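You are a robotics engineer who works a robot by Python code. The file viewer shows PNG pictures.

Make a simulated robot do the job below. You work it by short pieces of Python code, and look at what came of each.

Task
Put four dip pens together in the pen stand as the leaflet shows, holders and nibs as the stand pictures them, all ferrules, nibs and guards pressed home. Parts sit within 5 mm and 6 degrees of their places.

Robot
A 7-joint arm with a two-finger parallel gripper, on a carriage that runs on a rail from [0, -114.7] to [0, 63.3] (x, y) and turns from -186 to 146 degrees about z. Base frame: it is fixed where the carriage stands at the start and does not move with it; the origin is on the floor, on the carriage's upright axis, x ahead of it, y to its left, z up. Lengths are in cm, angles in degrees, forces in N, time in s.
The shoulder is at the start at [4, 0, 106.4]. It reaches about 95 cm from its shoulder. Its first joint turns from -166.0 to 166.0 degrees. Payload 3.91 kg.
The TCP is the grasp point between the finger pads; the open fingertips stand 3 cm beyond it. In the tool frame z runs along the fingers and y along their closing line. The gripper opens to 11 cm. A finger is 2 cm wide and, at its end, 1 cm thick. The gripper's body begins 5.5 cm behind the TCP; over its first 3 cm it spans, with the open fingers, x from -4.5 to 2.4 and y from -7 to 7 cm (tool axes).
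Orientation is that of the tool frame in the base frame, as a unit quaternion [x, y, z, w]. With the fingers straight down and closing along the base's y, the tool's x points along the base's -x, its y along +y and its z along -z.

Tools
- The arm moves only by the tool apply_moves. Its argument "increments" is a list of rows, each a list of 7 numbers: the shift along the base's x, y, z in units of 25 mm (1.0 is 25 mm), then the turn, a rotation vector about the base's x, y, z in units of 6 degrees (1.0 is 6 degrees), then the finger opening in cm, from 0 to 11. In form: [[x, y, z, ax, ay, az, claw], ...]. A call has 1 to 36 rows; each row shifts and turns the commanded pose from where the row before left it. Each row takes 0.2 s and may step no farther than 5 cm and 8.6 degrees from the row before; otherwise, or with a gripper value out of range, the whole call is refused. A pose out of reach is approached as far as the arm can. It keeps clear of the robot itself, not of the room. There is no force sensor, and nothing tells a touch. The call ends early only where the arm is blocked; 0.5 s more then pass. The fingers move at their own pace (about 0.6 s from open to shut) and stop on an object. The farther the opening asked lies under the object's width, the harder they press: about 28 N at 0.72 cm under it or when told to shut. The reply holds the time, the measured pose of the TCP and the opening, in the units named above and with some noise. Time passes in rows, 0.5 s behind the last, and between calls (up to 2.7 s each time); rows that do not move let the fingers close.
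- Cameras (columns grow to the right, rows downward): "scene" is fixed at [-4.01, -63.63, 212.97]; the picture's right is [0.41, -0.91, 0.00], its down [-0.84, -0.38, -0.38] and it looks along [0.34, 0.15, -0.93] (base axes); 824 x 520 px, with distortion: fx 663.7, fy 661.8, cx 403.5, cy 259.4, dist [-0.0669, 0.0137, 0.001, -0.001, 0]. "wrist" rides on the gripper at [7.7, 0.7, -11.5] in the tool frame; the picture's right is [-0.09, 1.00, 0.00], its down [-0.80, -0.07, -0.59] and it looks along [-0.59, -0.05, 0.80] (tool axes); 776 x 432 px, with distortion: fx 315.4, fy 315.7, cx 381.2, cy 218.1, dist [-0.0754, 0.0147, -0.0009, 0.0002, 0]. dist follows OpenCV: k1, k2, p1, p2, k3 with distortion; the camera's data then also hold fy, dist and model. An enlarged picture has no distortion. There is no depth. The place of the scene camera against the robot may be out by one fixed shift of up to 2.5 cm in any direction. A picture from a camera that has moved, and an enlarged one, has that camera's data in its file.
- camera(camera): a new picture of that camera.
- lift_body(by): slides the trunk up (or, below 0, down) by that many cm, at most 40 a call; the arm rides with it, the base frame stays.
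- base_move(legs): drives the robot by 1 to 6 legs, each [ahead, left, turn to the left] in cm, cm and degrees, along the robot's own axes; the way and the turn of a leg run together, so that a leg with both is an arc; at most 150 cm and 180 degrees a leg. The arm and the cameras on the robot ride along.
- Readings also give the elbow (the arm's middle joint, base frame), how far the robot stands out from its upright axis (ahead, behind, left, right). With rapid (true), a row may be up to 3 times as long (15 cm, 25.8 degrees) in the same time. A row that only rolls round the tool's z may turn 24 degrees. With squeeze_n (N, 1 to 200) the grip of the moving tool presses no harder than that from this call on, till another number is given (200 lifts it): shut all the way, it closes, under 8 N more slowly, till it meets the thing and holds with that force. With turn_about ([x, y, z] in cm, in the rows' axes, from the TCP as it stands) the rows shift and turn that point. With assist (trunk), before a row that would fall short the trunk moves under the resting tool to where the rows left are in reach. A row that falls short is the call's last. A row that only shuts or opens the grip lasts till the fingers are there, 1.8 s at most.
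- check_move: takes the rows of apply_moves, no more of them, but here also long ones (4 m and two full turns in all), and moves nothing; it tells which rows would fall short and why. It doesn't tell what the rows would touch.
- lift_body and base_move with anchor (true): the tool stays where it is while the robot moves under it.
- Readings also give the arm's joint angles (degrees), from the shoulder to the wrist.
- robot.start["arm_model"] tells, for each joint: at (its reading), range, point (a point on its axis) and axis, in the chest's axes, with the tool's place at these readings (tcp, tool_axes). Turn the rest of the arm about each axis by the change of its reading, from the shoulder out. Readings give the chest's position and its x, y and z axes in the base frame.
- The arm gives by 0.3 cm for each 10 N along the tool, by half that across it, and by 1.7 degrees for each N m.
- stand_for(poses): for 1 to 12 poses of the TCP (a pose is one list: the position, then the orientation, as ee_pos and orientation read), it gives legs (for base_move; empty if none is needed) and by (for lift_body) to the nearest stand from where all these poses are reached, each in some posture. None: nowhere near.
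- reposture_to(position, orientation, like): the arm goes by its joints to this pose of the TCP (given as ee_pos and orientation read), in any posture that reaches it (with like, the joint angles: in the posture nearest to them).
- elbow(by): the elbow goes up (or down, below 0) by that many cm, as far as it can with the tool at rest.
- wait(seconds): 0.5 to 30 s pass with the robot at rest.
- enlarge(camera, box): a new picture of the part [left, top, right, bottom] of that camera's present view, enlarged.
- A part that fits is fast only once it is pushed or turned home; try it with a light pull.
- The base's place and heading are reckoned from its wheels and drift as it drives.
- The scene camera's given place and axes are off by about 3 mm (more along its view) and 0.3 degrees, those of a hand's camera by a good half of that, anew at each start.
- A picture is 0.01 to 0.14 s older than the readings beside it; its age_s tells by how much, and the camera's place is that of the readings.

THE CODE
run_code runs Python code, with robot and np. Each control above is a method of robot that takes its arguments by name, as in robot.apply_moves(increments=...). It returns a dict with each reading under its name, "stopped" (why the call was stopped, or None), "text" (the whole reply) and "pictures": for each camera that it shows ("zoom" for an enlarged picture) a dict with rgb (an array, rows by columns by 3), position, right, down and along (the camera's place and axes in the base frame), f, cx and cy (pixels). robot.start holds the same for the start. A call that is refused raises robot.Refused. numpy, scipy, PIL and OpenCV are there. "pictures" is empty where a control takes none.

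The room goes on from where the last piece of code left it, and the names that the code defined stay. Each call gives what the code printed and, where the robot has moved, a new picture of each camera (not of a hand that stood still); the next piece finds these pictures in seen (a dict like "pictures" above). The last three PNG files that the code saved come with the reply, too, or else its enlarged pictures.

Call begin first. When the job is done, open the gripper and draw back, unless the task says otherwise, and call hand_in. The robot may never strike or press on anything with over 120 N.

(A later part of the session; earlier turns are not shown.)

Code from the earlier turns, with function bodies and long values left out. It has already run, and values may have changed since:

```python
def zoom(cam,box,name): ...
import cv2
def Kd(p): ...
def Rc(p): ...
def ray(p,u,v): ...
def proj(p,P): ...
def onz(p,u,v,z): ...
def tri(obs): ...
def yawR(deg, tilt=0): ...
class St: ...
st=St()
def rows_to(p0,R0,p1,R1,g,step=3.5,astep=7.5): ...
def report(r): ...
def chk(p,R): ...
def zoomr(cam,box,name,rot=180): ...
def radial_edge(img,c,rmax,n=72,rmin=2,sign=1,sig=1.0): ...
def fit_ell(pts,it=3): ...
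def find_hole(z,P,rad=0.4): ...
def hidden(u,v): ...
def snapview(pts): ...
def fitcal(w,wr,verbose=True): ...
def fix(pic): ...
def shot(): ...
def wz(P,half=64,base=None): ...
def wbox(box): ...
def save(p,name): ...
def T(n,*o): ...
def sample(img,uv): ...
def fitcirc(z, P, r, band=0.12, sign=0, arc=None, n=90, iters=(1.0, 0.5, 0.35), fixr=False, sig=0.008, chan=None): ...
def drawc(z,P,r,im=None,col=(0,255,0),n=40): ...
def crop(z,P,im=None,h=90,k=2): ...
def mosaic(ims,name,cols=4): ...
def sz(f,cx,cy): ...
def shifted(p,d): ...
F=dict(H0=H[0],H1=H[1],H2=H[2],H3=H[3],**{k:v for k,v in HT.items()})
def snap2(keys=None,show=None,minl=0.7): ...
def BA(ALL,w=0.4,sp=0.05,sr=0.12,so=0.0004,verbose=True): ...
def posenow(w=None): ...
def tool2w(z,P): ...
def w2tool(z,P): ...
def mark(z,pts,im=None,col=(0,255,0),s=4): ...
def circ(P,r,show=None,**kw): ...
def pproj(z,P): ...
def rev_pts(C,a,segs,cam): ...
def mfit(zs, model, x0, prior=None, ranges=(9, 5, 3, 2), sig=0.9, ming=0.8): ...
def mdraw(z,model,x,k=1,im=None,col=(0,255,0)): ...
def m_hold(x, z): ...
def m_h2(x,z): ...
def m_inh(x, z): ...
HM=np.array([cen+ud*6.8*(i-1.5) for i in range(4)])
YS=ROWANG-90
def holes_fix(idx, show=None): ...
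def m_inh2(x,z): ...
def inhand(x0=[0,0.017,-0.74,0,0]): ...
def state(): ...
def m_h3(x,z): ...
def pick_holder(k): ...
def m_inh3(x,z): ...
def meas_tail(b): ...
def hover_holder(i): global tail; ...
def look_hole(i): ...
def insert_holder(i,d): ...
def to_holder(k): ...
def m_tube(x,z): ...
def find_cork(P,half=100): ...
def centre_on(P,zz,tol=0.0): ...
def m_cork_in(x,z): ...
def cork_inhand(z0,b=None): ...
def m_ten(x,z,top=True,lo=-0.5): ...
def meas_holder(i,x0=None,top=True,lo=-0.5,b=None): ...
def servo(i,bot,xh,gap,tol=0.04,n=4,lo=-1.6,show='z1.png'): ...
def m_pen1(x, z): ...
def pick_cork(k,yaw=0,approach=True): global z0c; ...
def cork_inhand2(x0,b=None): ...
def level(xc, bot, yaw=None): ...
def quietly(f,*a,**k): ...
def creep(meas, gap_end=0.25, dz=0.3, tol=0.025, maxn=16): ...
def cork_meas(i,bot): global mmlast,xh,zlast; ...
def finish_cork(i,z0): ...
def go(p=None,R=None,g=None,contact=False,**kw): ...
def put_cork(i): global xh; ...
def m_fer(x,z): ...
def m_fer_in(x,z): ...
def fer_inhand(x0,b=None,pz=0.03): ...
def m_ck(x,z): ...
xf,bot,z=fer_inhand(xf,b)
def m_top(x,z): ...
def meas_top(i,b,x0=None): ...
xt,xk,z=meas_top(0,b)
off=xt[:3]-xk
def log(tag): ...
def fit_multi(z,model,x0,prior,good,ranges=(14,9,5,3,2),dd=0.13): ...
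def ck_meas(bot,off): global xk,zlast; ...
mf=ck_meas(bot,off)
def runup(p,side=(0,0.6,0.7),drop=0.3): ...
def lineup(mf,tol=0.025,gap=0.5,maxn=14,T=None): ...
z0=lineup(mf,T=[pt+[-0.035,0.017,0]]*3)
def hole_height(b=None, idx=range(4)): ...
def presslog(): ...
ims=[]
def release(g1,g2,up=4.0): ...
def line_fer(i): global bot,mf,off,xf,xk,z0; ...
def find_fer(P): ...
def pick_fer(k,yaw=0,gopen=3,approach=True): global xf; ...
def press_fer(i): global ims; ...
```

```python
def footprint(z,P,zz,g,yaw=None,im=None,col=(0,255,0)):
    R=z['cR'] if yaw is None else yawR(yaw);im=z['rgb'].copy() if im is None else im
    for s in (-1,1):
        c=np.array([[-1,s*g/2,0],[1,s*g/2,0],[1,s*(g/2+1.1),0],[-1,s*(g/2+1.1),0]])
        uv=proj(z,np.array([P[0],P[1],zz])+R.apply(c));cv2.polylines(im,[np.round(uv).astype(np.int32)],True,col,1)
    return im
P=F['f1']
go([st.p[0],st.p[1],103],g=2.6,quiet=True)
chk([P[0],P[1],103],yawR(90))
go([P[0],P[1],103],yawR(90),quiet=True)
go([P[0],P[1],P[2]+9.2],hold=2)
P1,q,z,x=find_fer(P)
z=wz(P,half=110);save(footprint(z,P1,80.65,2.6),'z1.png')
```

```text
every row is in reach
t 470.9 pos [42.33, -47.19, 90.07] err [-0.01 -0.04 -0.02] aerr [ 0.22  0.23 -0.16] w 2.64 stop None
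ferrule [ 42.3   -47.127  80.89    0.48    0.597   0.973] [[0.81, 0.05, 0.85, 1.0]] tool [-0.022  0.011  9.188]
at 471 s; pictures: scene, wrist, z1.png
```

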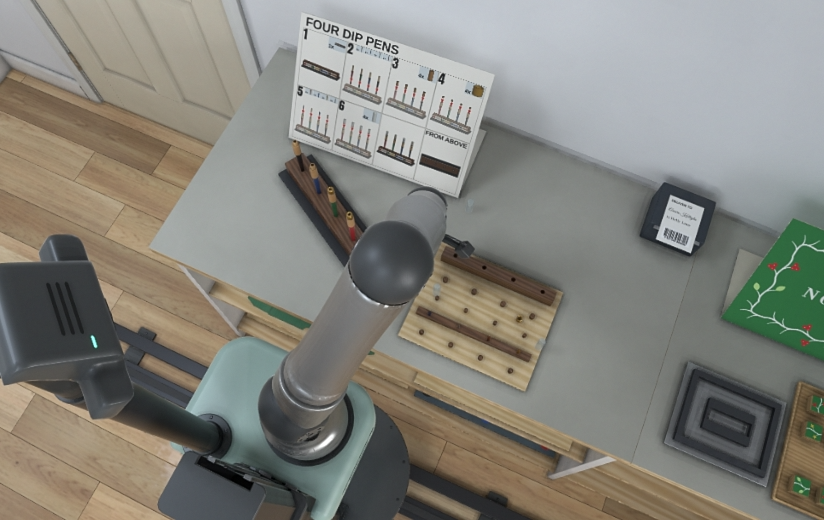

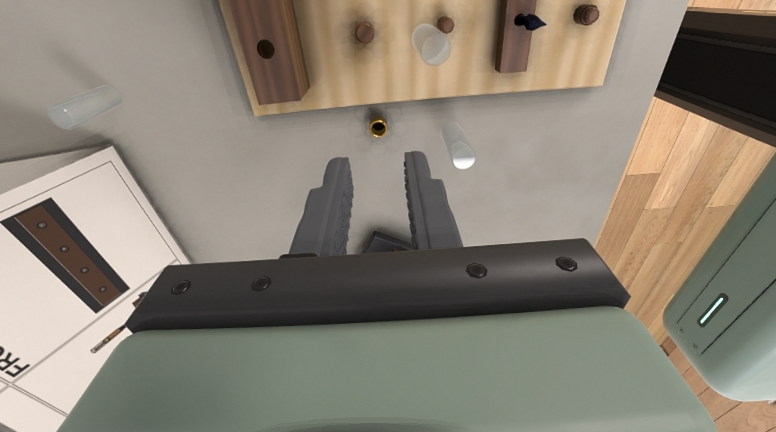

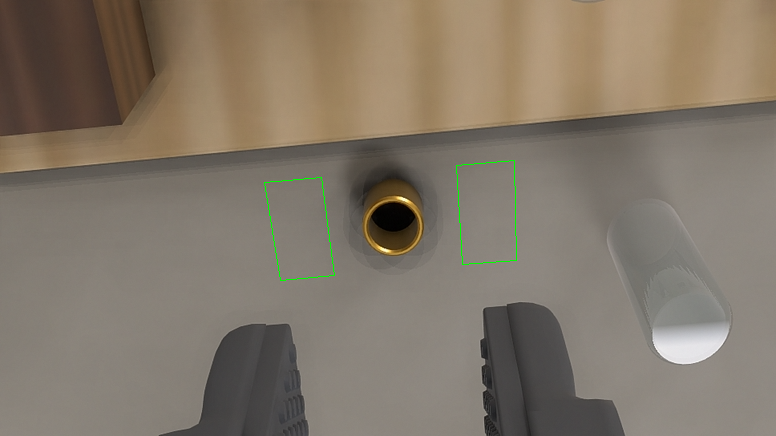

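```python
F['f1']=np.array([42.3,-47.13,80.84])
pick_fer('f1',approach=False);line_fer(2)
```

```text
ferrule [ 42.302 -47.122  80.84    0.484   0.595   0.953] [[0.58, 0.6, 0.85, 1.0]] tool [-0.028  0.009  9.238]
t 473.2 pos [42.34, -47.17, 85.47] err [ 0.01 -0.04  0.03] aerr [ 0.21  0.22 -0.15] w 2.64 stop None
ferrule [ 42.295 -47.128  80.84    0.483   0.594   0.952] [[0.67, 0.65, 0.9, 1.0]] tool [-0.011  0.029  4.618]
t 474.7 pos [42.25, -47.12, 83.07] err [-0.05 -0.   -0.03] aerr [ 0.2   0.21 -0.14] w 2.64 stop None
ferrule [ 42.233 -47.072  80.84    0.483   0.597   0.97 ] [[0.72, 0.5, 1.0, 1.0]] tool [-0.041  0.032  2.242]
t 477.3 pos [42.25, -47.12, 83.07] err [-0.04 -0.   -0.02] aerr [ 0.17  0.18 -0.13] w 1.06 stop None
 ferrule in hand [-0.034  0.016  2.194 -0.003  0.001] [[0.97, 0.57, 1.0, 1.0]] bottom [-0.031  0.015  3.199]
t 484.4 pos [48.79, -20.33, 102.39] err [ 0.06 -0.09  0.09] aerr [ 0.11 -0.04  0.09] w 1.06 stop None
 ferrule in hand [-0.035  0.017  2.199 -0.001  0.002] [[1.0, 0.86, 1.0, 1.0]] bottom [-0.034  0.014  3.204]
 top [ 48.678 -20.202  96.12    0.394] [[0.77, 1.0, 1.0]] cork [ 48.663 -20.183  95.   ] [[1.0, 1.0, 1.0]] off [ 0.015 -0.019  1.12 ]
  try 0 [-0.003  0.001 -0.467]  then [ 0.015 -0.018 -0.251] ok
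t 489.6 pos [48.65, -20.22, 98.95] err [ 0.04 -0.06 -0.03] aerr [0.13 0.08 0.09] w 1.06 stop None
 ferrule in hand [-0.038  0.017  2.201 -0.005  0.004] [[1.0, 0.93, 1.0, 0.25]] bottom [-0.032  0.013  3.206]
[-0.058  0.007  0.361] seen lag 0.11440953692785172
at 490 s; pictures: scene, wrist, z2.png, z3.png
```

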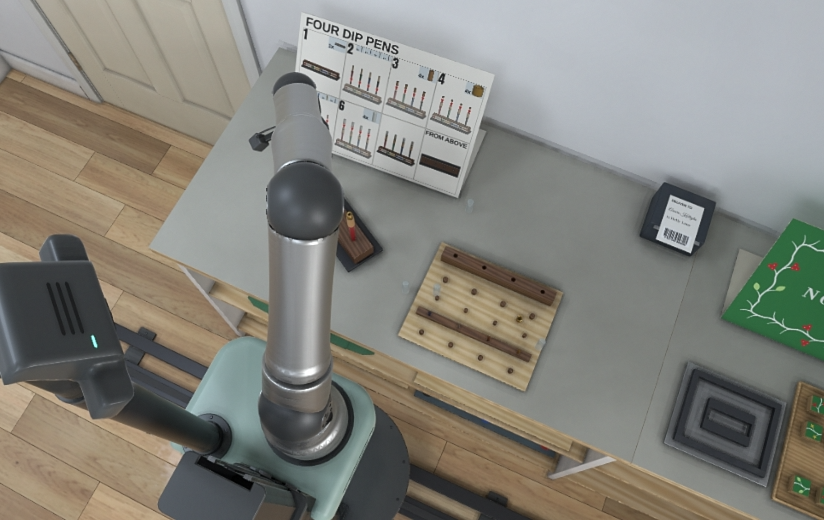

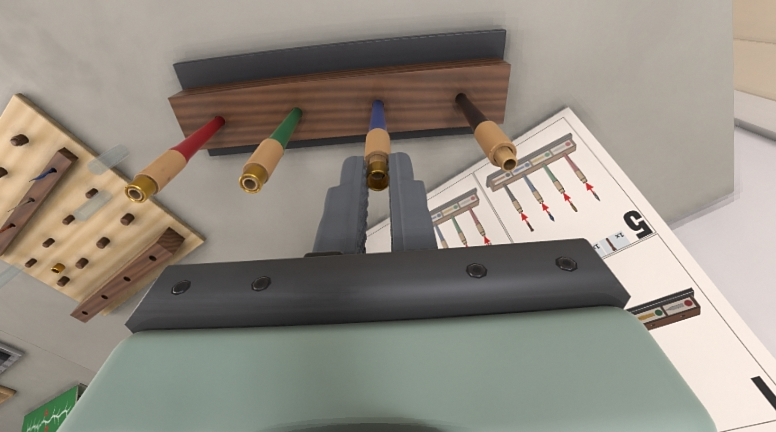

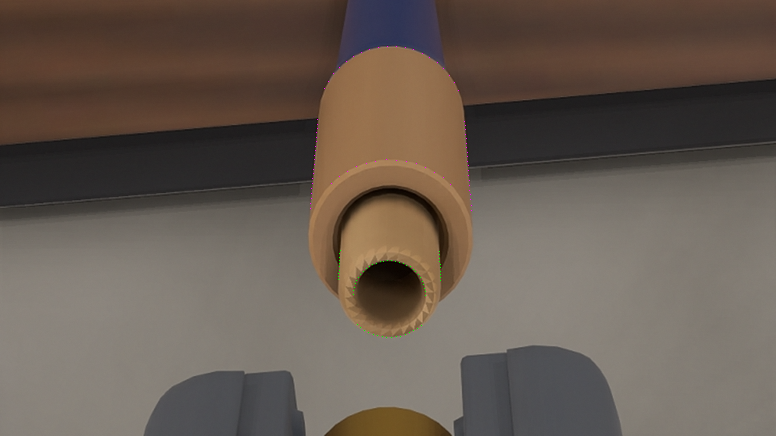

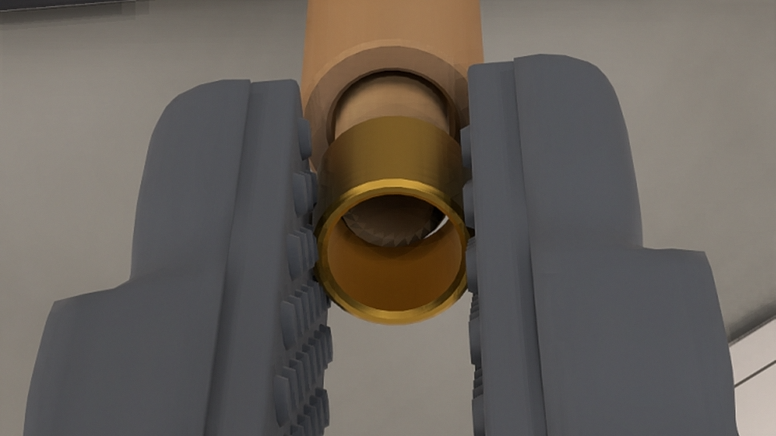

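```python
press_fer(2)
P=F['f4']
go([st.p[0],st.p[1],103],g=2.4,quiet=True)
chk([P[0],P[1],103],yawR(85))
go([P[0],P[1],103],yawR(85),quiet=True)
go([P[0],P[1],P[2]+9.2],hold=2)
P1,q,z,x=find_fer(P)
z=wz(P,half=130);save(footprint(z,P1,81.7,2.4),'z3.png')
```

```text
cmd depth 0.65  meas lag 0.06  seen lag 0.10  w 1.06
cmd depth 1.20  meas lag 0.04  seen lag 0.10  w 1.06
cmd depth 1.75  meas lag 0.63  seen lag 0.56  w 1.05
cmd depth 0.65  meas lag 0.12  seen lag 0.10  w 1.05
t 498.3 pos [48.75, -20.15, 98.03] err [0.14 0.01 0.08] aerr [0.13 0.08 0.09] w 1.05 stop None
every row is in reach
t 507.5 pos [40.95, -70.31, 90.87] err [-0.01  0.02  0.01] aerr [0.07 0.08 0.05] w 2.43 stop None
ferrule [ 40.841 -70.219  81.657   0.478   0.598   0.969] [[0.94, 1.0, 0.7, 1.0]] tool [-0.082  0.111  9.208]
at 508 s; pictures: scene, wrist, z1.png, z2.png, z3.png
```

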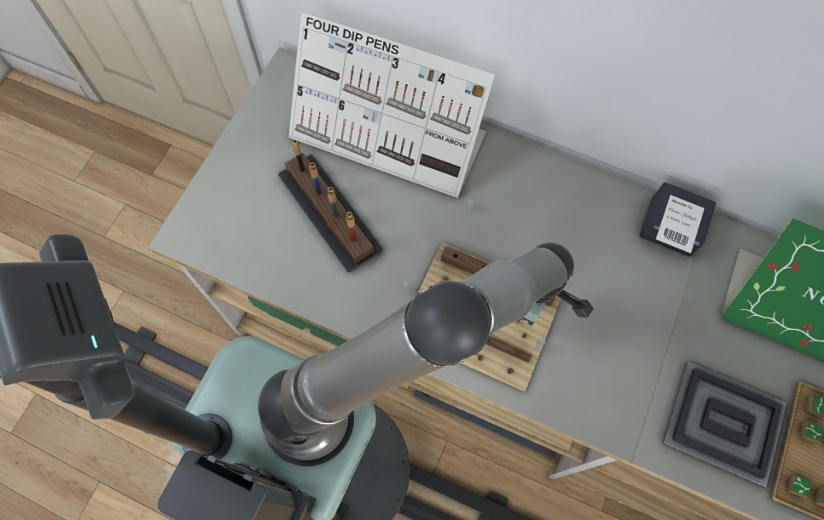

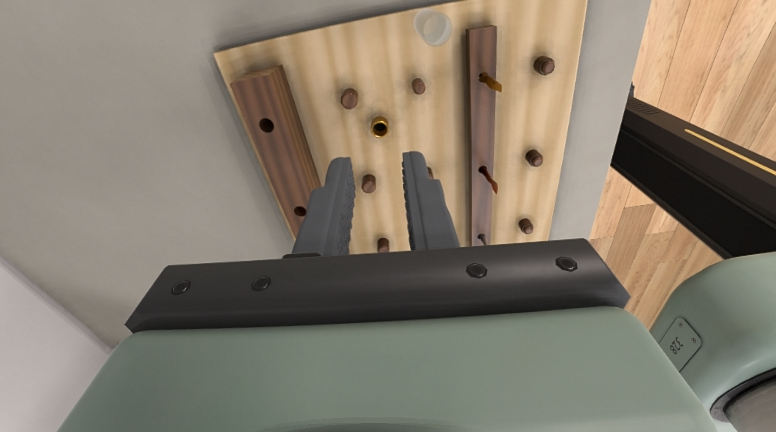

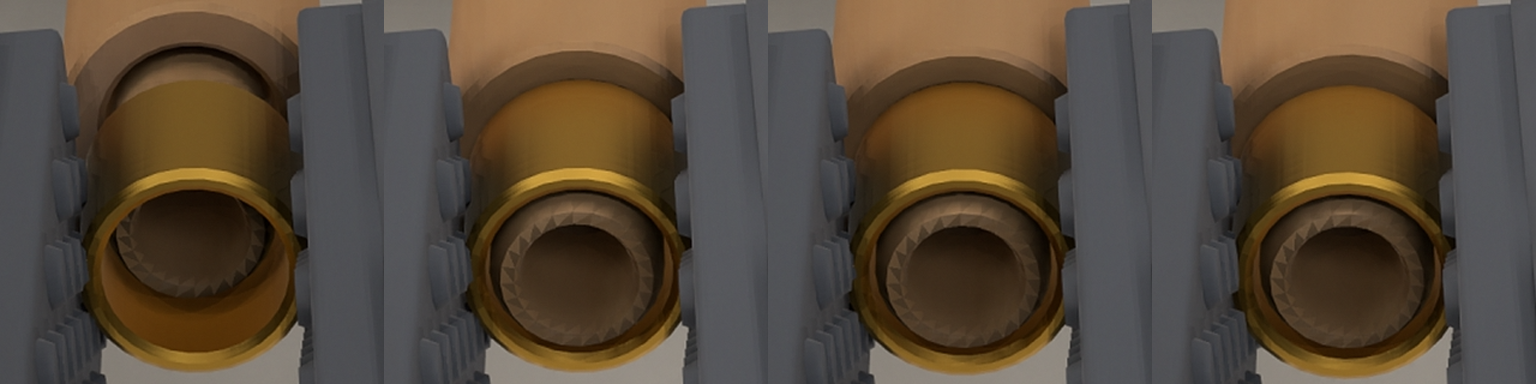

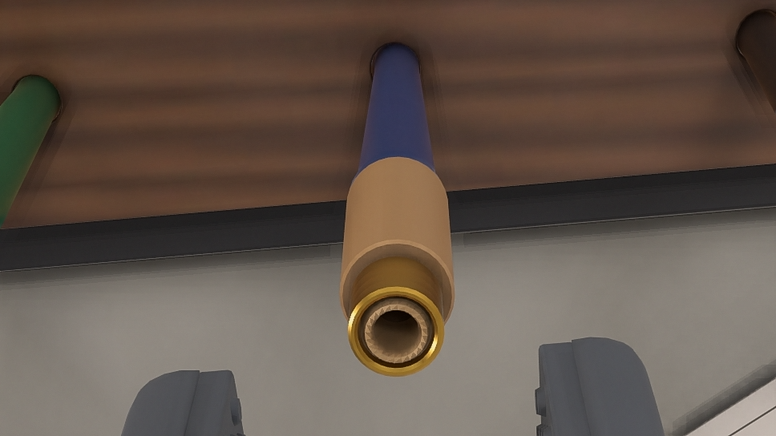

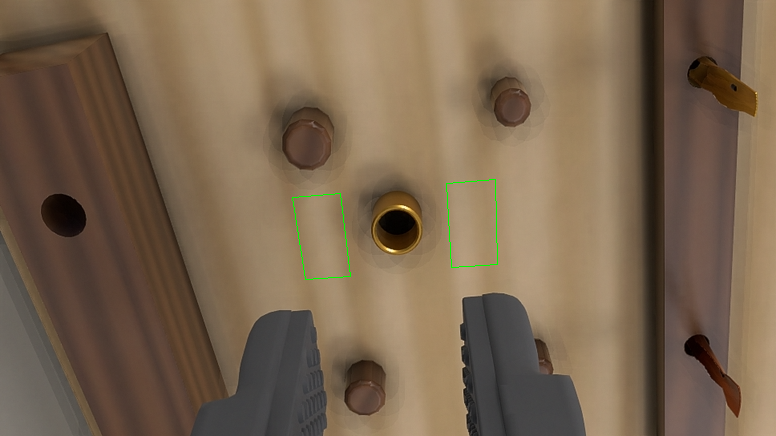

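```python
F['f4']=P1.copy()
pick_fer('f4',approach=False);line_fer(3)
```

```text
ferrule [ 40.841 -70.218  81.657   0.478   0.599   0.97 ] [[0.97, 1.0, 0.7, 1.0]] tool [-0.083  0.111  9.208]
t 509.8 pos [40.8, -70.2, 86.32] err [-0.05  0.04  0.06] aerr [0.07 0.07 0.05] w 2.43 stop None
ferrule [ 40.796 -70.239  81.657   0.478   0.599   0.969] [[1.0, 1.0, 0.95, 1.0]] tool [0.03  0.018 4.637]
t 511.3 pos [40.76, -70.14, 84.02] err [-0.07  0.12  0.1 ] aerr [0.07 0.07 0.05] w 2.43 stop None
ferrule [ 40.869 -70.139  81.657   0.482   0.6     0.977] [[0.92, 0.4, 1.0, 1.0]] tool [-0.056 -0.08   2.321]
t 513.9 pos [40.76, -70.14, 84.02] err [-0.05  0.1   0.08] aerr [0.06 0.06 0.04] w 1.05 stop None
 ferrule in hand [-0.197  0.007  2.392  0.043  0.004] [[0.31, 0.14, 0.95, 0.92]] bottom [-0.241  0.003  3.397]
t 521.0 pos [52.34, -14.24, 102.3] err [0.17 0.13 0.  ] aerr [-0.31  0.09 -0.25] w 1.04 stop None
 ferrule in hand [-0.196  0.009  2.299 -0.001  0.001] [[0.86, 0.71, 0.75, 0.92]] bottom [-0.194  0.009  3.304]
 top [ 52.248 -14.341  96.12    0.395] [[0.83, 1.0, 1.0]] cork [ 52.236 -14.318  95.   ] [[1.0, 0.95, 0.79]] off [ 0.012 -0.023  1.12 ]
  try 0 [-0.06  -0.006 -0.476]
  try 1 [-0.011 -0.09  -0.481]
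  try 2 [ 0.004 -0.    -0.512]  then [ 0.016 -0.007 -0.243] ok
t 531.8 pos [52.02, -14.24, 99.18] err [0.09 0.11 0.05] aerr [-0.29  0.09 -0.24] w 1.04 stop None
 ferrule in hand [-0.165  0.014  2.24  -0.003  0.001] [[0.94, 0.93, 0.9, 0.92]] bottom [-0.162  0.012  3.245]
[-0.034  0.008  0.266] seen lag 0.12439170178295456
at 532 s; pictures: scene, wrist, z2.png, z3.png
```

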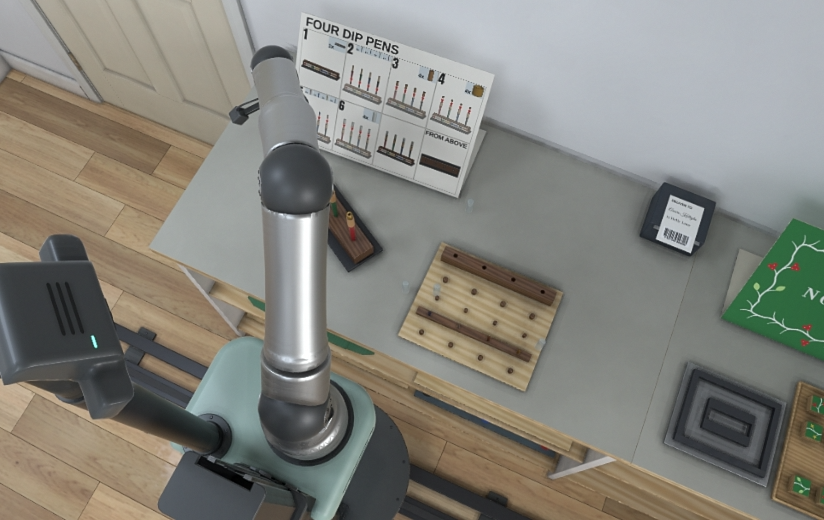

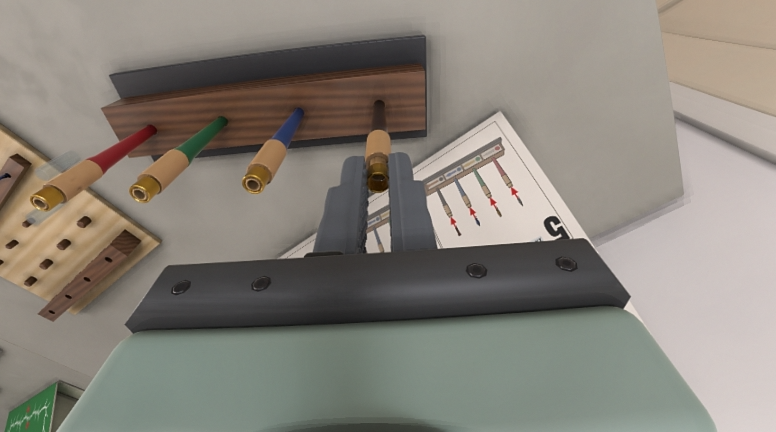

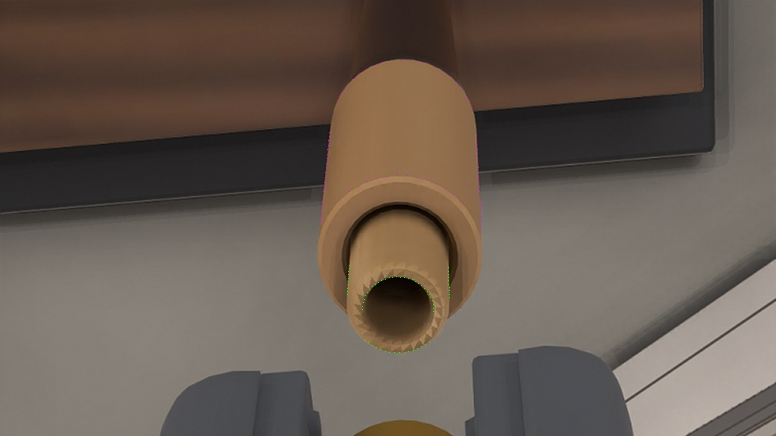

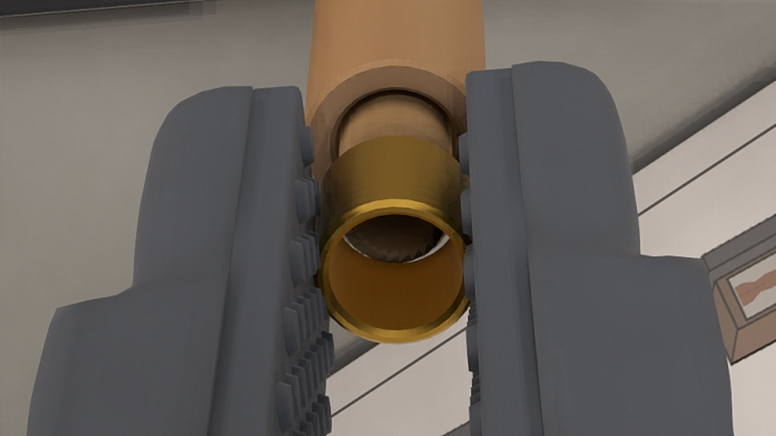

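```python
z0-=0.05
press_fer(3)
go([st.p[0],st.p[1],103],g=4,quiet=True)
go([30,-62,103],yawR(0),quiet=True)
go([30,-62,91],hold=3)
N1=shot();save(wbox([200,110,560,240]),'z3.png')
```

```text
cmd depth 0.65  meas lag -0.06  seen lag 0.07  w 1.04
cmd depth 1.20  meas lag 0.00  seen lag 0.06  w 1.04
cmd depth 1.75  meas lag 0.57  seen lag 0.52  w 1.04
cmd depth 0.65  meas lag 0.00  seen lag 0.02  w 1.04
t 540.5 pos [52.0, -14.19, 98.26] err [0.07 0.16 0.21] aerr [-0.32 -0.02 -0.27] w 1.04 stop None
t 549.6 pos [30.11, -61.91, 90.93] err [ 0.11  0.09 -0.07] aerr [ 0.22 -0.11  0.1 ] w 4.02 stop None
at 550 s; pictures: scene, wrist, z1.png, z2.png, z3.png
```

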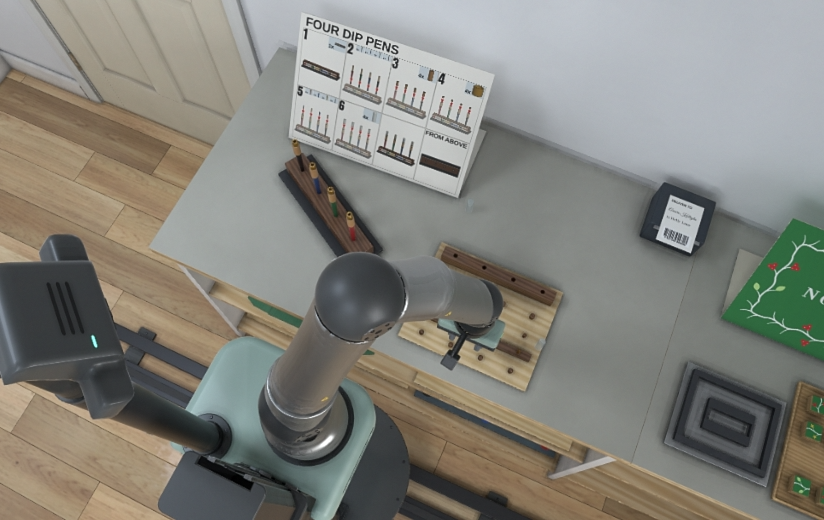

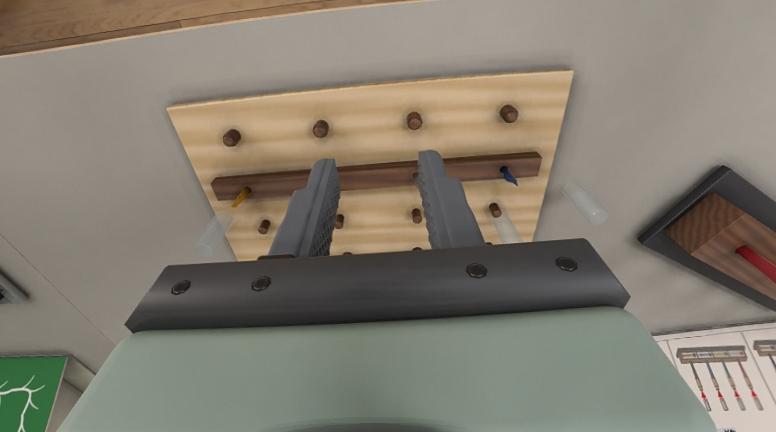

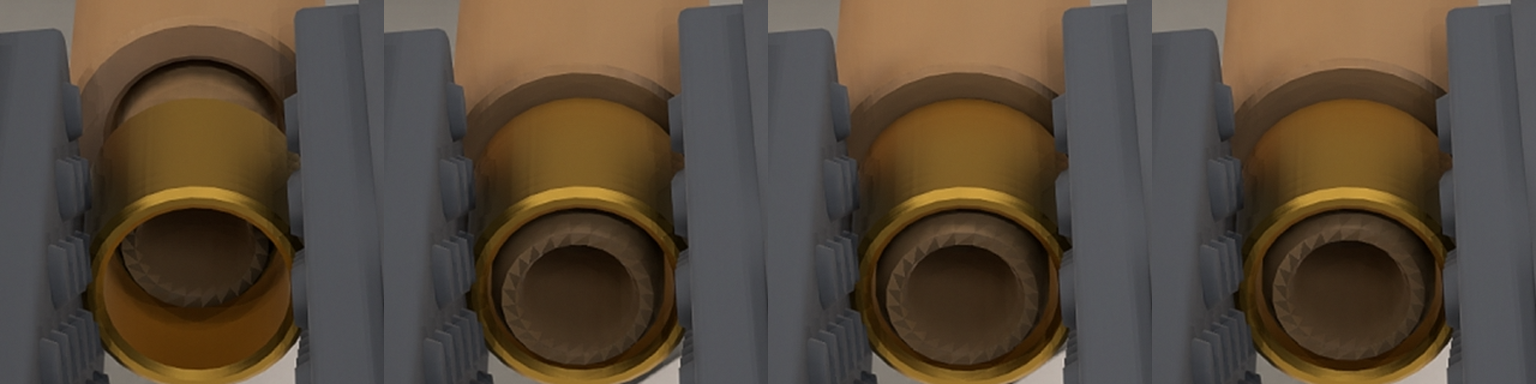

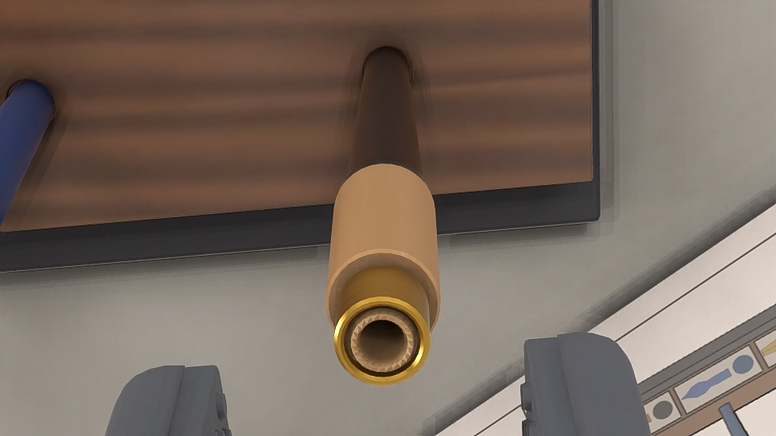

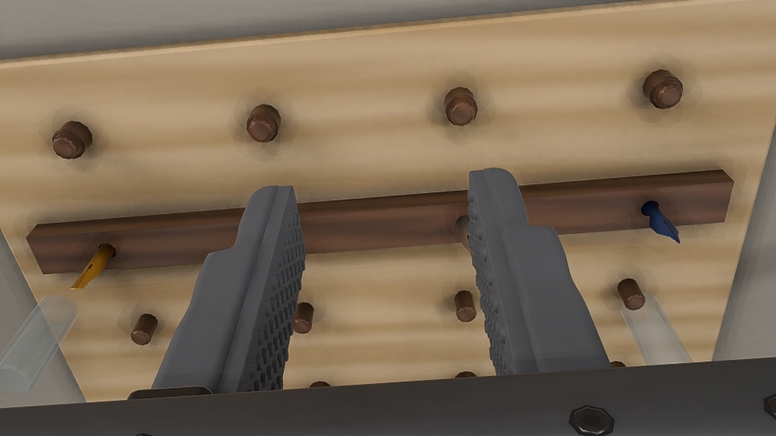

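```python
NB={k:np.array([34.3,y,82.0]) for k,y in dict(blue=-53.05,silver=-59.55,copper=-66.05,gold=-72.55).items()}
def nibviews(keys,half=40,hh=130,k=1.5):
    b=shot();out={}
    for n in keys:
        z=wz(NB[n]+[0,0,1.0],half=half,base=b);out[n]=z
    return out,[crop(out[n],NB[n]+[0,0,1.0],None,hh+50,k) for n in keys]
go([32,-59.55,89],g=6,hold=3)
NA,i1=nibviews(['copper','silver','blue'])
go([34.3,-61.5,89.5],yawR(90),hold=3)
NC,i2=nibviews(['copper','silver'])
mosaic(i1,'z1.png',3);mosaic(i2,'z2.png',3)
```

```text
t 550.7 pos [32.0, -59.46, 88.94] err [ 0.    0.09 -0.06] aerr [ 0.2  -0.1   0.09] w 6.04 stop None
t 553.8 pos [34.46, -61.52, 89.46] err [ 0.16 -0.02 -0.04] aerr [0.08 0.24 0.  ] w 6.04 stop None
at 554 s; pictures: scene, wrist, z1.png, z2.png
```

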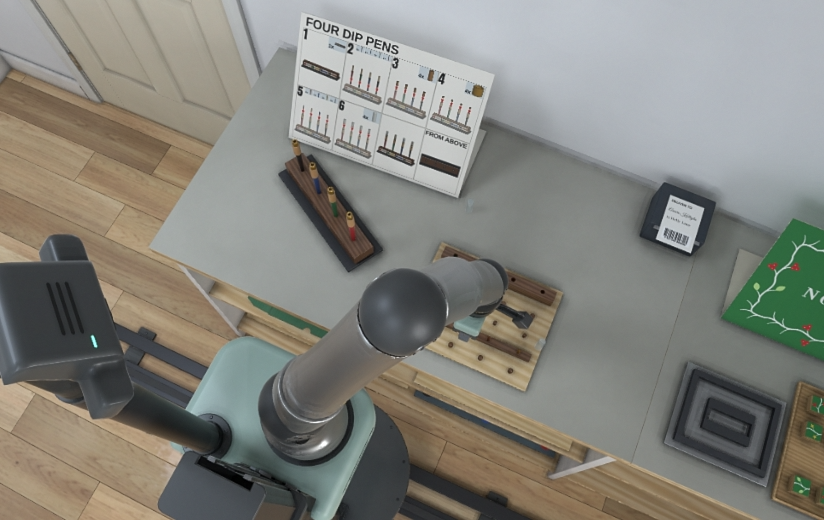

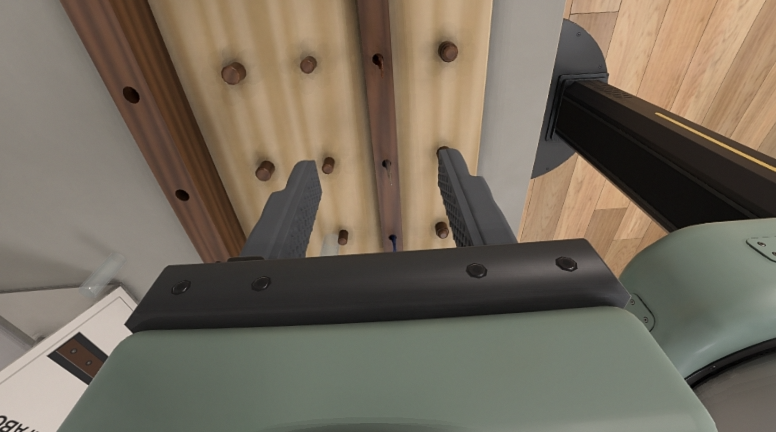

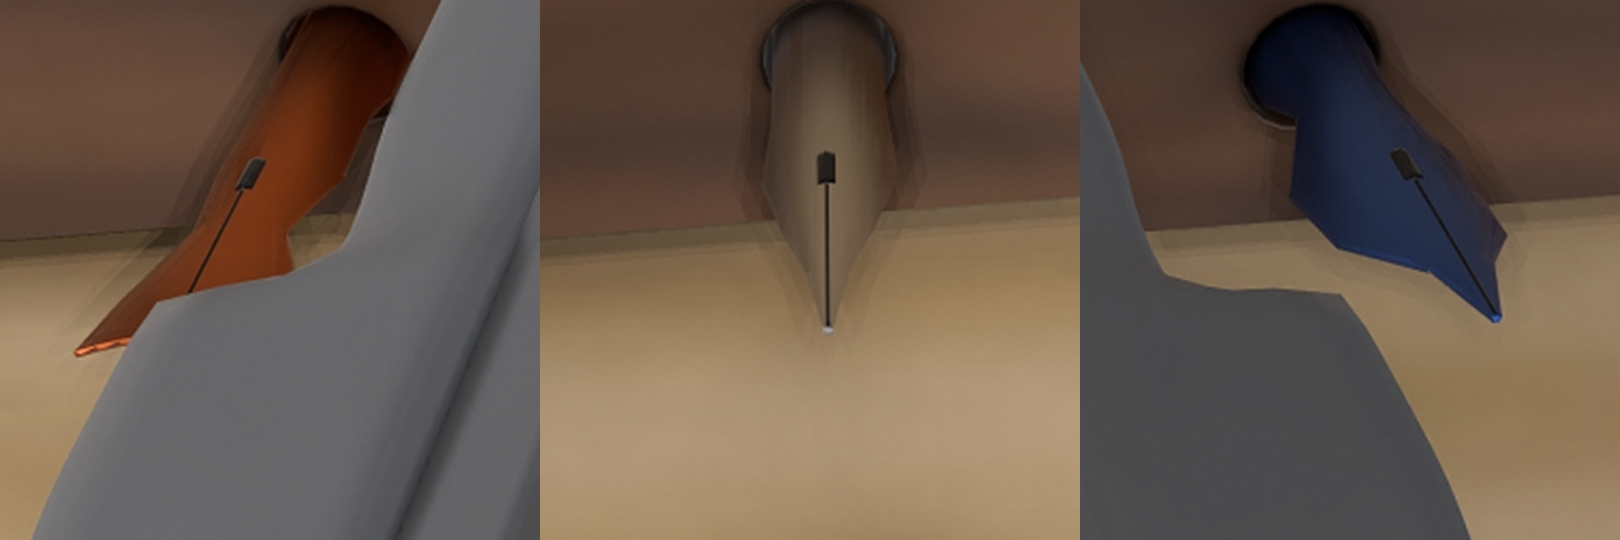

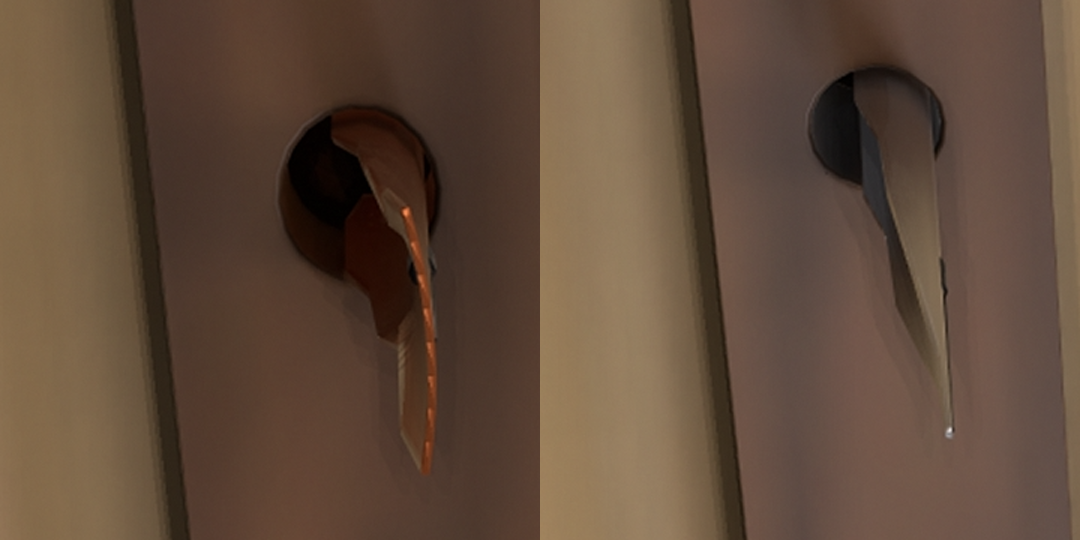

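```python
def uncrop(z,P,a,b,h=180,k=1.5):
    u,v=np.round(proj(z,P)[0]);return (z,u+(a+0.5)/k-0.5-h,v+(b+0.5)/k-0.5-h)
Pn=NB['silver']+[0,0,1]
T('tip',uncrop(NA['silver'],Pn,828-540,329),uncrop(NC['silver'],Pn,949-540,432))
T('vent',uncrop(NA['silver'],Pn,826-540,167),uncrop(NC['silver'],Pn,943-540,277))
Ph=T('hole',uncrop(NA['silver'],Pn,830-540,57),uncrop(NC['silver'],Pn,876-540,127))
for z in (NA['silver'],NC['silver']):
    f=fitcirc(z,Ph,0.31,sign=1,band=0.08,arc=(70,290));print(f['P'],f['r'],f['inl'])
go([34.3,-61.5,103],quiet=True)
go([55,-40,103],yawR(0),quiet=True)
go([56,-36,96],yawR(0,-25),hold=2)
```

```text
tip [ 33.759 -59.454  84.366] [array([-3.4, -3.6]), array([-3. ,  3.8])]
vent [ 33.745 -59.456  83.04 ] [array([-3.7, -3.8]), array([-3.2,  4. ])]
hole [ 34.01  -59.449  81.532] [array([-3.2, -3.3]), array([-2.8,  3.5])]
[ 34.055 -59.435  81.532] 0.32648465717101777 0.8888888888888888
[ 33.986 -59.464  81.532] 0.3205154098660121 0.9888888888888889
t 559.5 pos [56.1, -35.83, 95.98] err [ 0.1   0.17 -0.02] aerr [-0.14  0.18  0.09] w 6.04 stop None
at 560 s; pictures: scene, wrist
```

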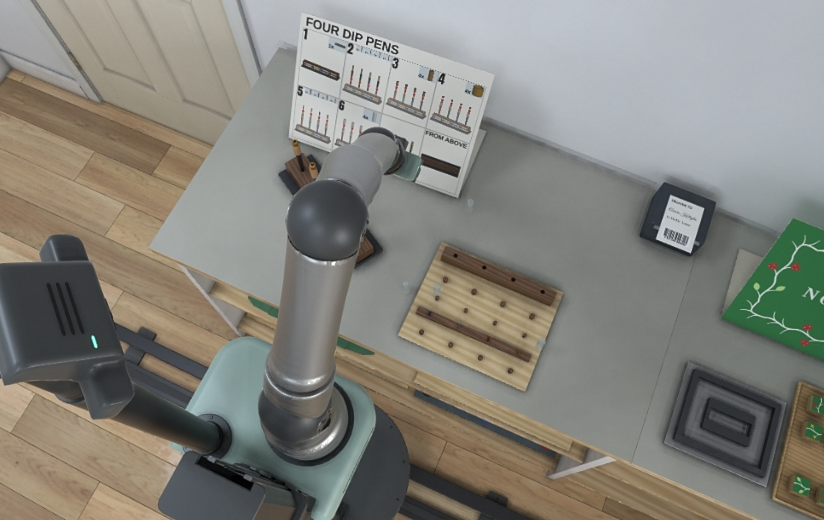

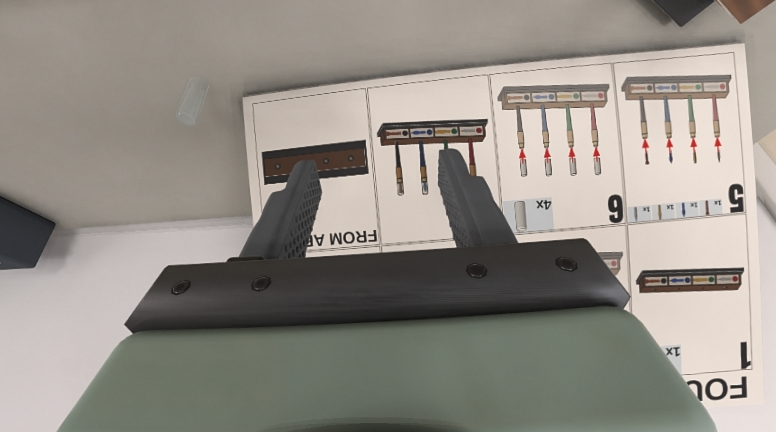

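```python
go(g=9,hold=2,quiet=True)
zoomr('wrist',[375,125,495,205],'z1.png')
zoomr('wrist',[275,130,375,190],'z2.png')
go([56,-19,103],hold=2,quiet=True) if False else None
zoomr('wrist',[620,140,745,225],'z3.png')
```

```text
at 561 s; pictures: scene, wrist, z1.png, z2.png, z3.png
```

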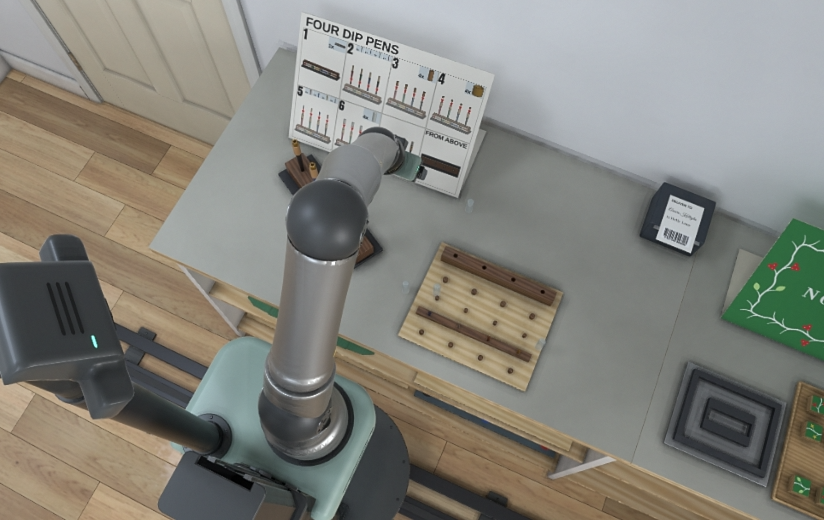

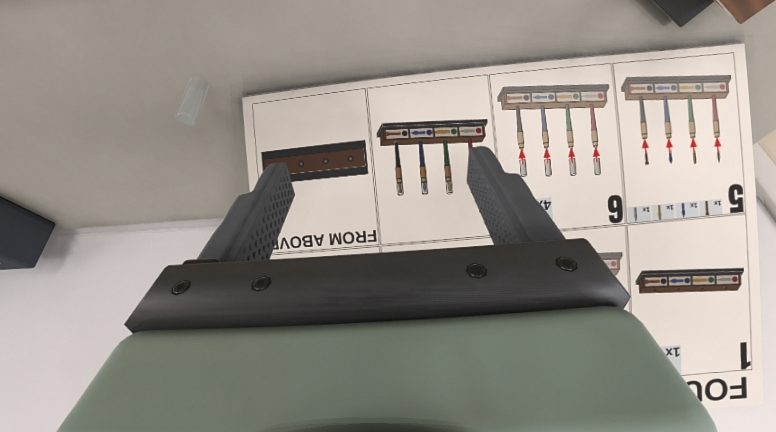

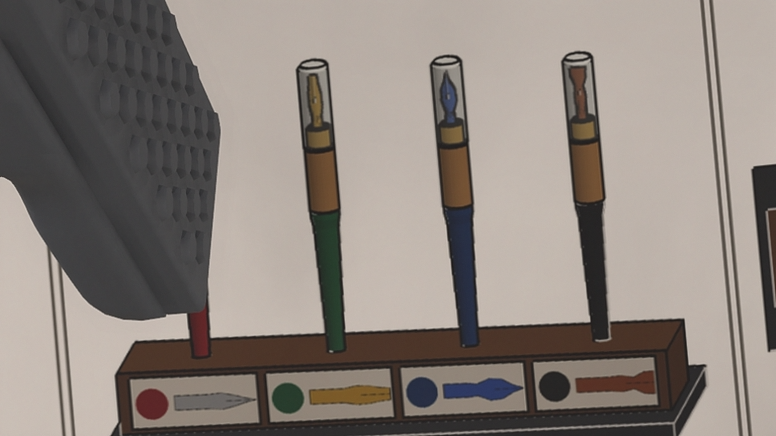

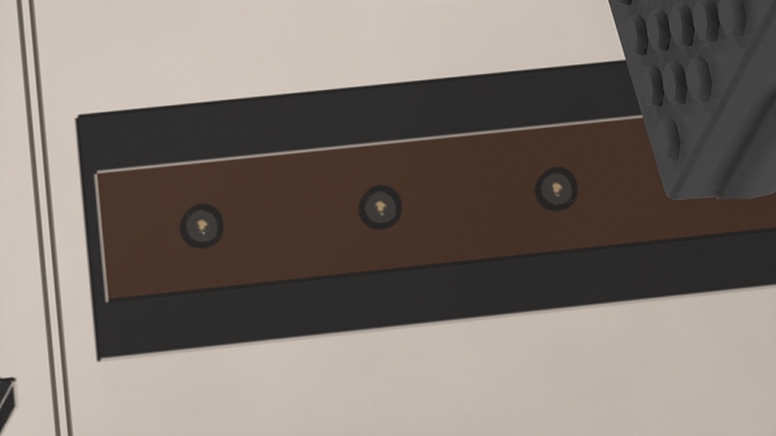

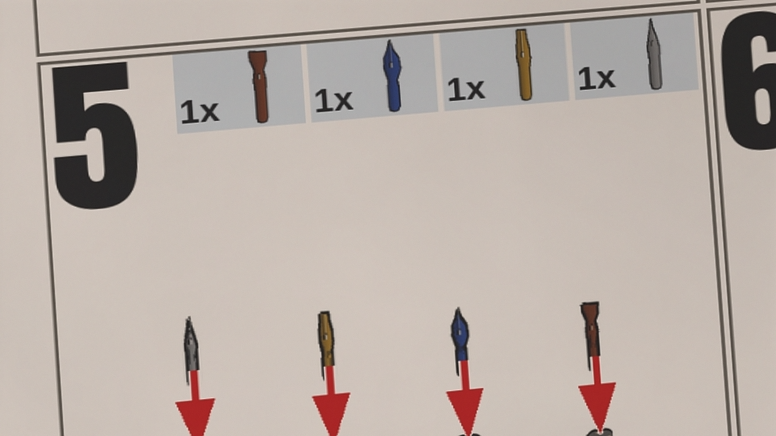

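```python
ZR=81.53
for k,y in dict(blue=-52.95,silver=-59.45,copper=-65.95,gold=-72.45).items(): NB[k]=np.array([34.02,y,ZR])
go([54,-40,104],yawR(0),g=2.4,quiet=True)
def find_rail(P):
    b=shot();z=wz(P+[0,0,1.0],half=48,base=b);best=None
    for d in [(0,0),(.12,0),(-.12,0),(0,.12),(0,-.12),(.12,.12),(-.12,-.12),(.12,-.12),(-.12,.12)]:
        f=fitcirc(z,P+[*d,0],0.323,sign=1,band=0.1,arc=(75,285),fixr=True,n=60,iters=(1,.5,.3))
        if best is None or f['inl']>best['inl']: best=f
        if best['inl']>0.85: break
    print('rail hole',best['P'],best['inl'],'tool',w2tool(z,best['P']));return best['P'],best['inl'],z
def over_nib(k):
    P=NB[k]
    go([st.p[0],st.p[1],104],g=2.4,quiet=True)
    go([P[0],P[1],104],yawR(0),quiet=True)
    go([P[0],P[1],88.5],hold=3,quiet=True)
    for zz in (86.2,84.95,None):
        P1,q,z=find_rail(P);assert q>0.55 and np.linalg.norm(P1-P)<0.4
        P=P1;d=P-tool2w(z,[0,0,w2tool(z,P)[2]])
        if zz: go([st.p[0]+d[0],st.p[1]+d[1],zz],step=0.3,hold=2)
    save(cv2.resize(drawc(z,P,0.323),None,fx=1.5,fy=1.5,interpolation=cv2.INTER_CUBIC),'z1.png')
    return P,z
P,zpre=over_nib('silver')
```

```text
rail hole [ 34.097 -59.441  81.53 ] 1.0 tool [-0.053 -0.075  6.946]
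t 567.8 pos [34.1, -59.6, 86.1] err [ 0.02 -0.09 -0.1 ] aerr [-0.01 -0.    0.1 ] w 2.42 stop None
rail hole [ 34.052 -59.408  81.53 ] 0.8833333333333333 tool [0.039 0.156 4.611]
t 569.3 pos [34.08, -59.44, 84.9] err [ 0.04 -0.08 -0.05] aerr [-0.01 -0.    0.1 ] w 2.42 stop None
rail hole [ 34.09 -59.47  81.53] 0.8333333333333334 tool [-0.026 -0.061  3.39 ]
at 569 s; pictures: scene, wrist, z1.png
```

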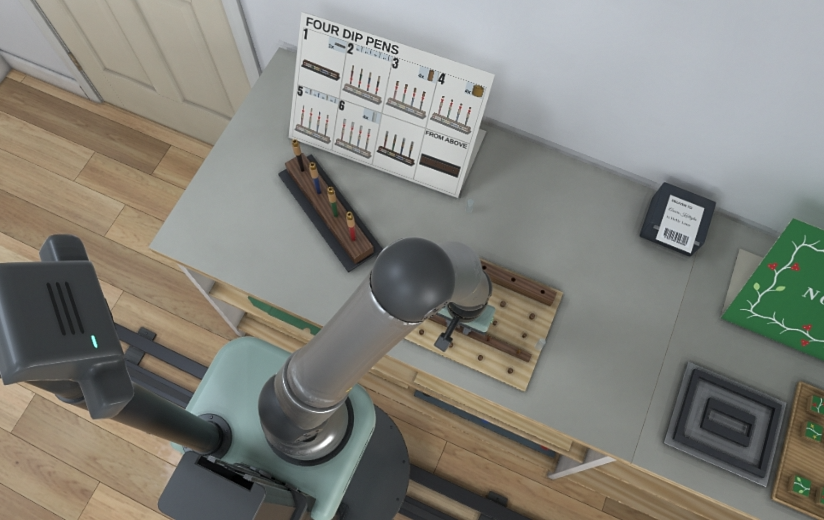

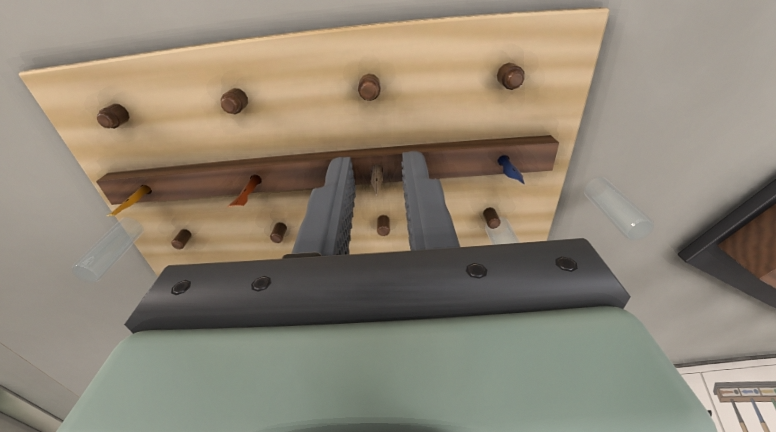

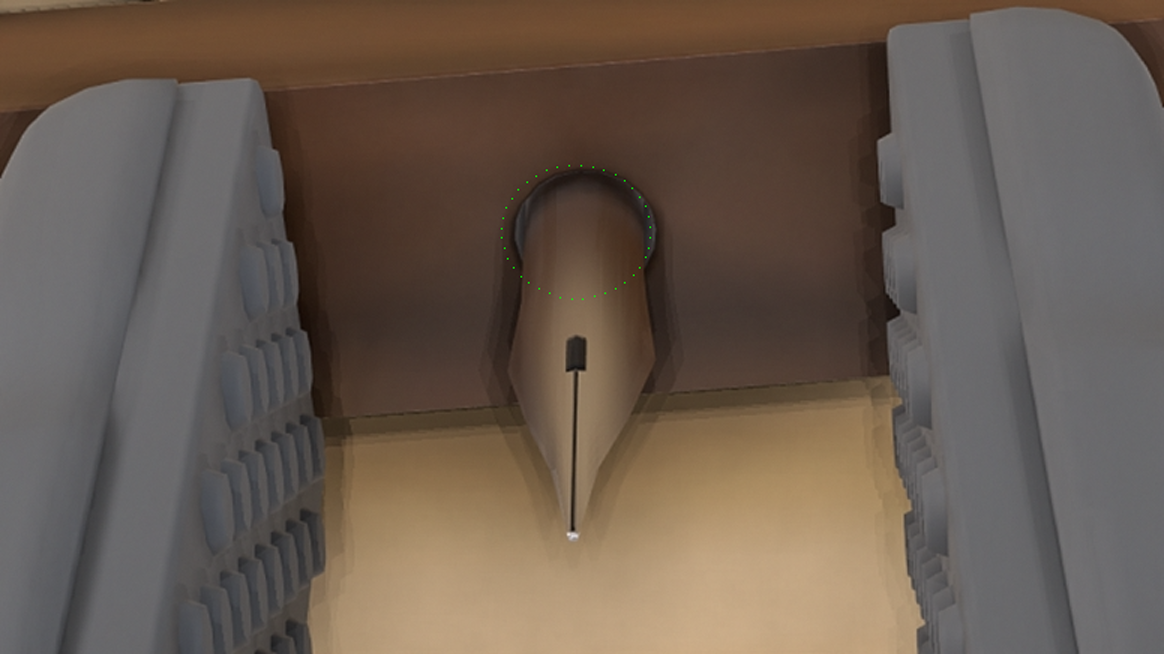

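```python
go(g=1.1,hold=1,quiet=True);go(g=0,hold=7,squeeze_n=20)
b=shot();zg=wz(tool2w(b,[0,0,2.6]),half=48,base=b)
go(st.p+[0,0,1.5],step=0.3,quiet=True);go(st.p+[0,0,2],step=1,hold=2)
b=shot();zl=wz(tool2w(b,[0,0,2.6]),half=48,base=b)
mosaic([crop(z,tool2w(z,[0,0,2.6]),None,200,1.8) for z in (zpre,zg,zl)],'z1.png',3)
```

```text
t 572.1 pos [34.14, -59.42, 84.97] err [ 0.08 -0.05  0.01] aerr [-0.01 -0.    0.08] w 0.45 stop None
t 574.3 pos [34.0, -59.33, 88.47] err [-0.06  0.04  0.01] aerr [-0.   -0.    0.07] w 0.45 stop None
at 574 s; pictures: scene, wrist
```

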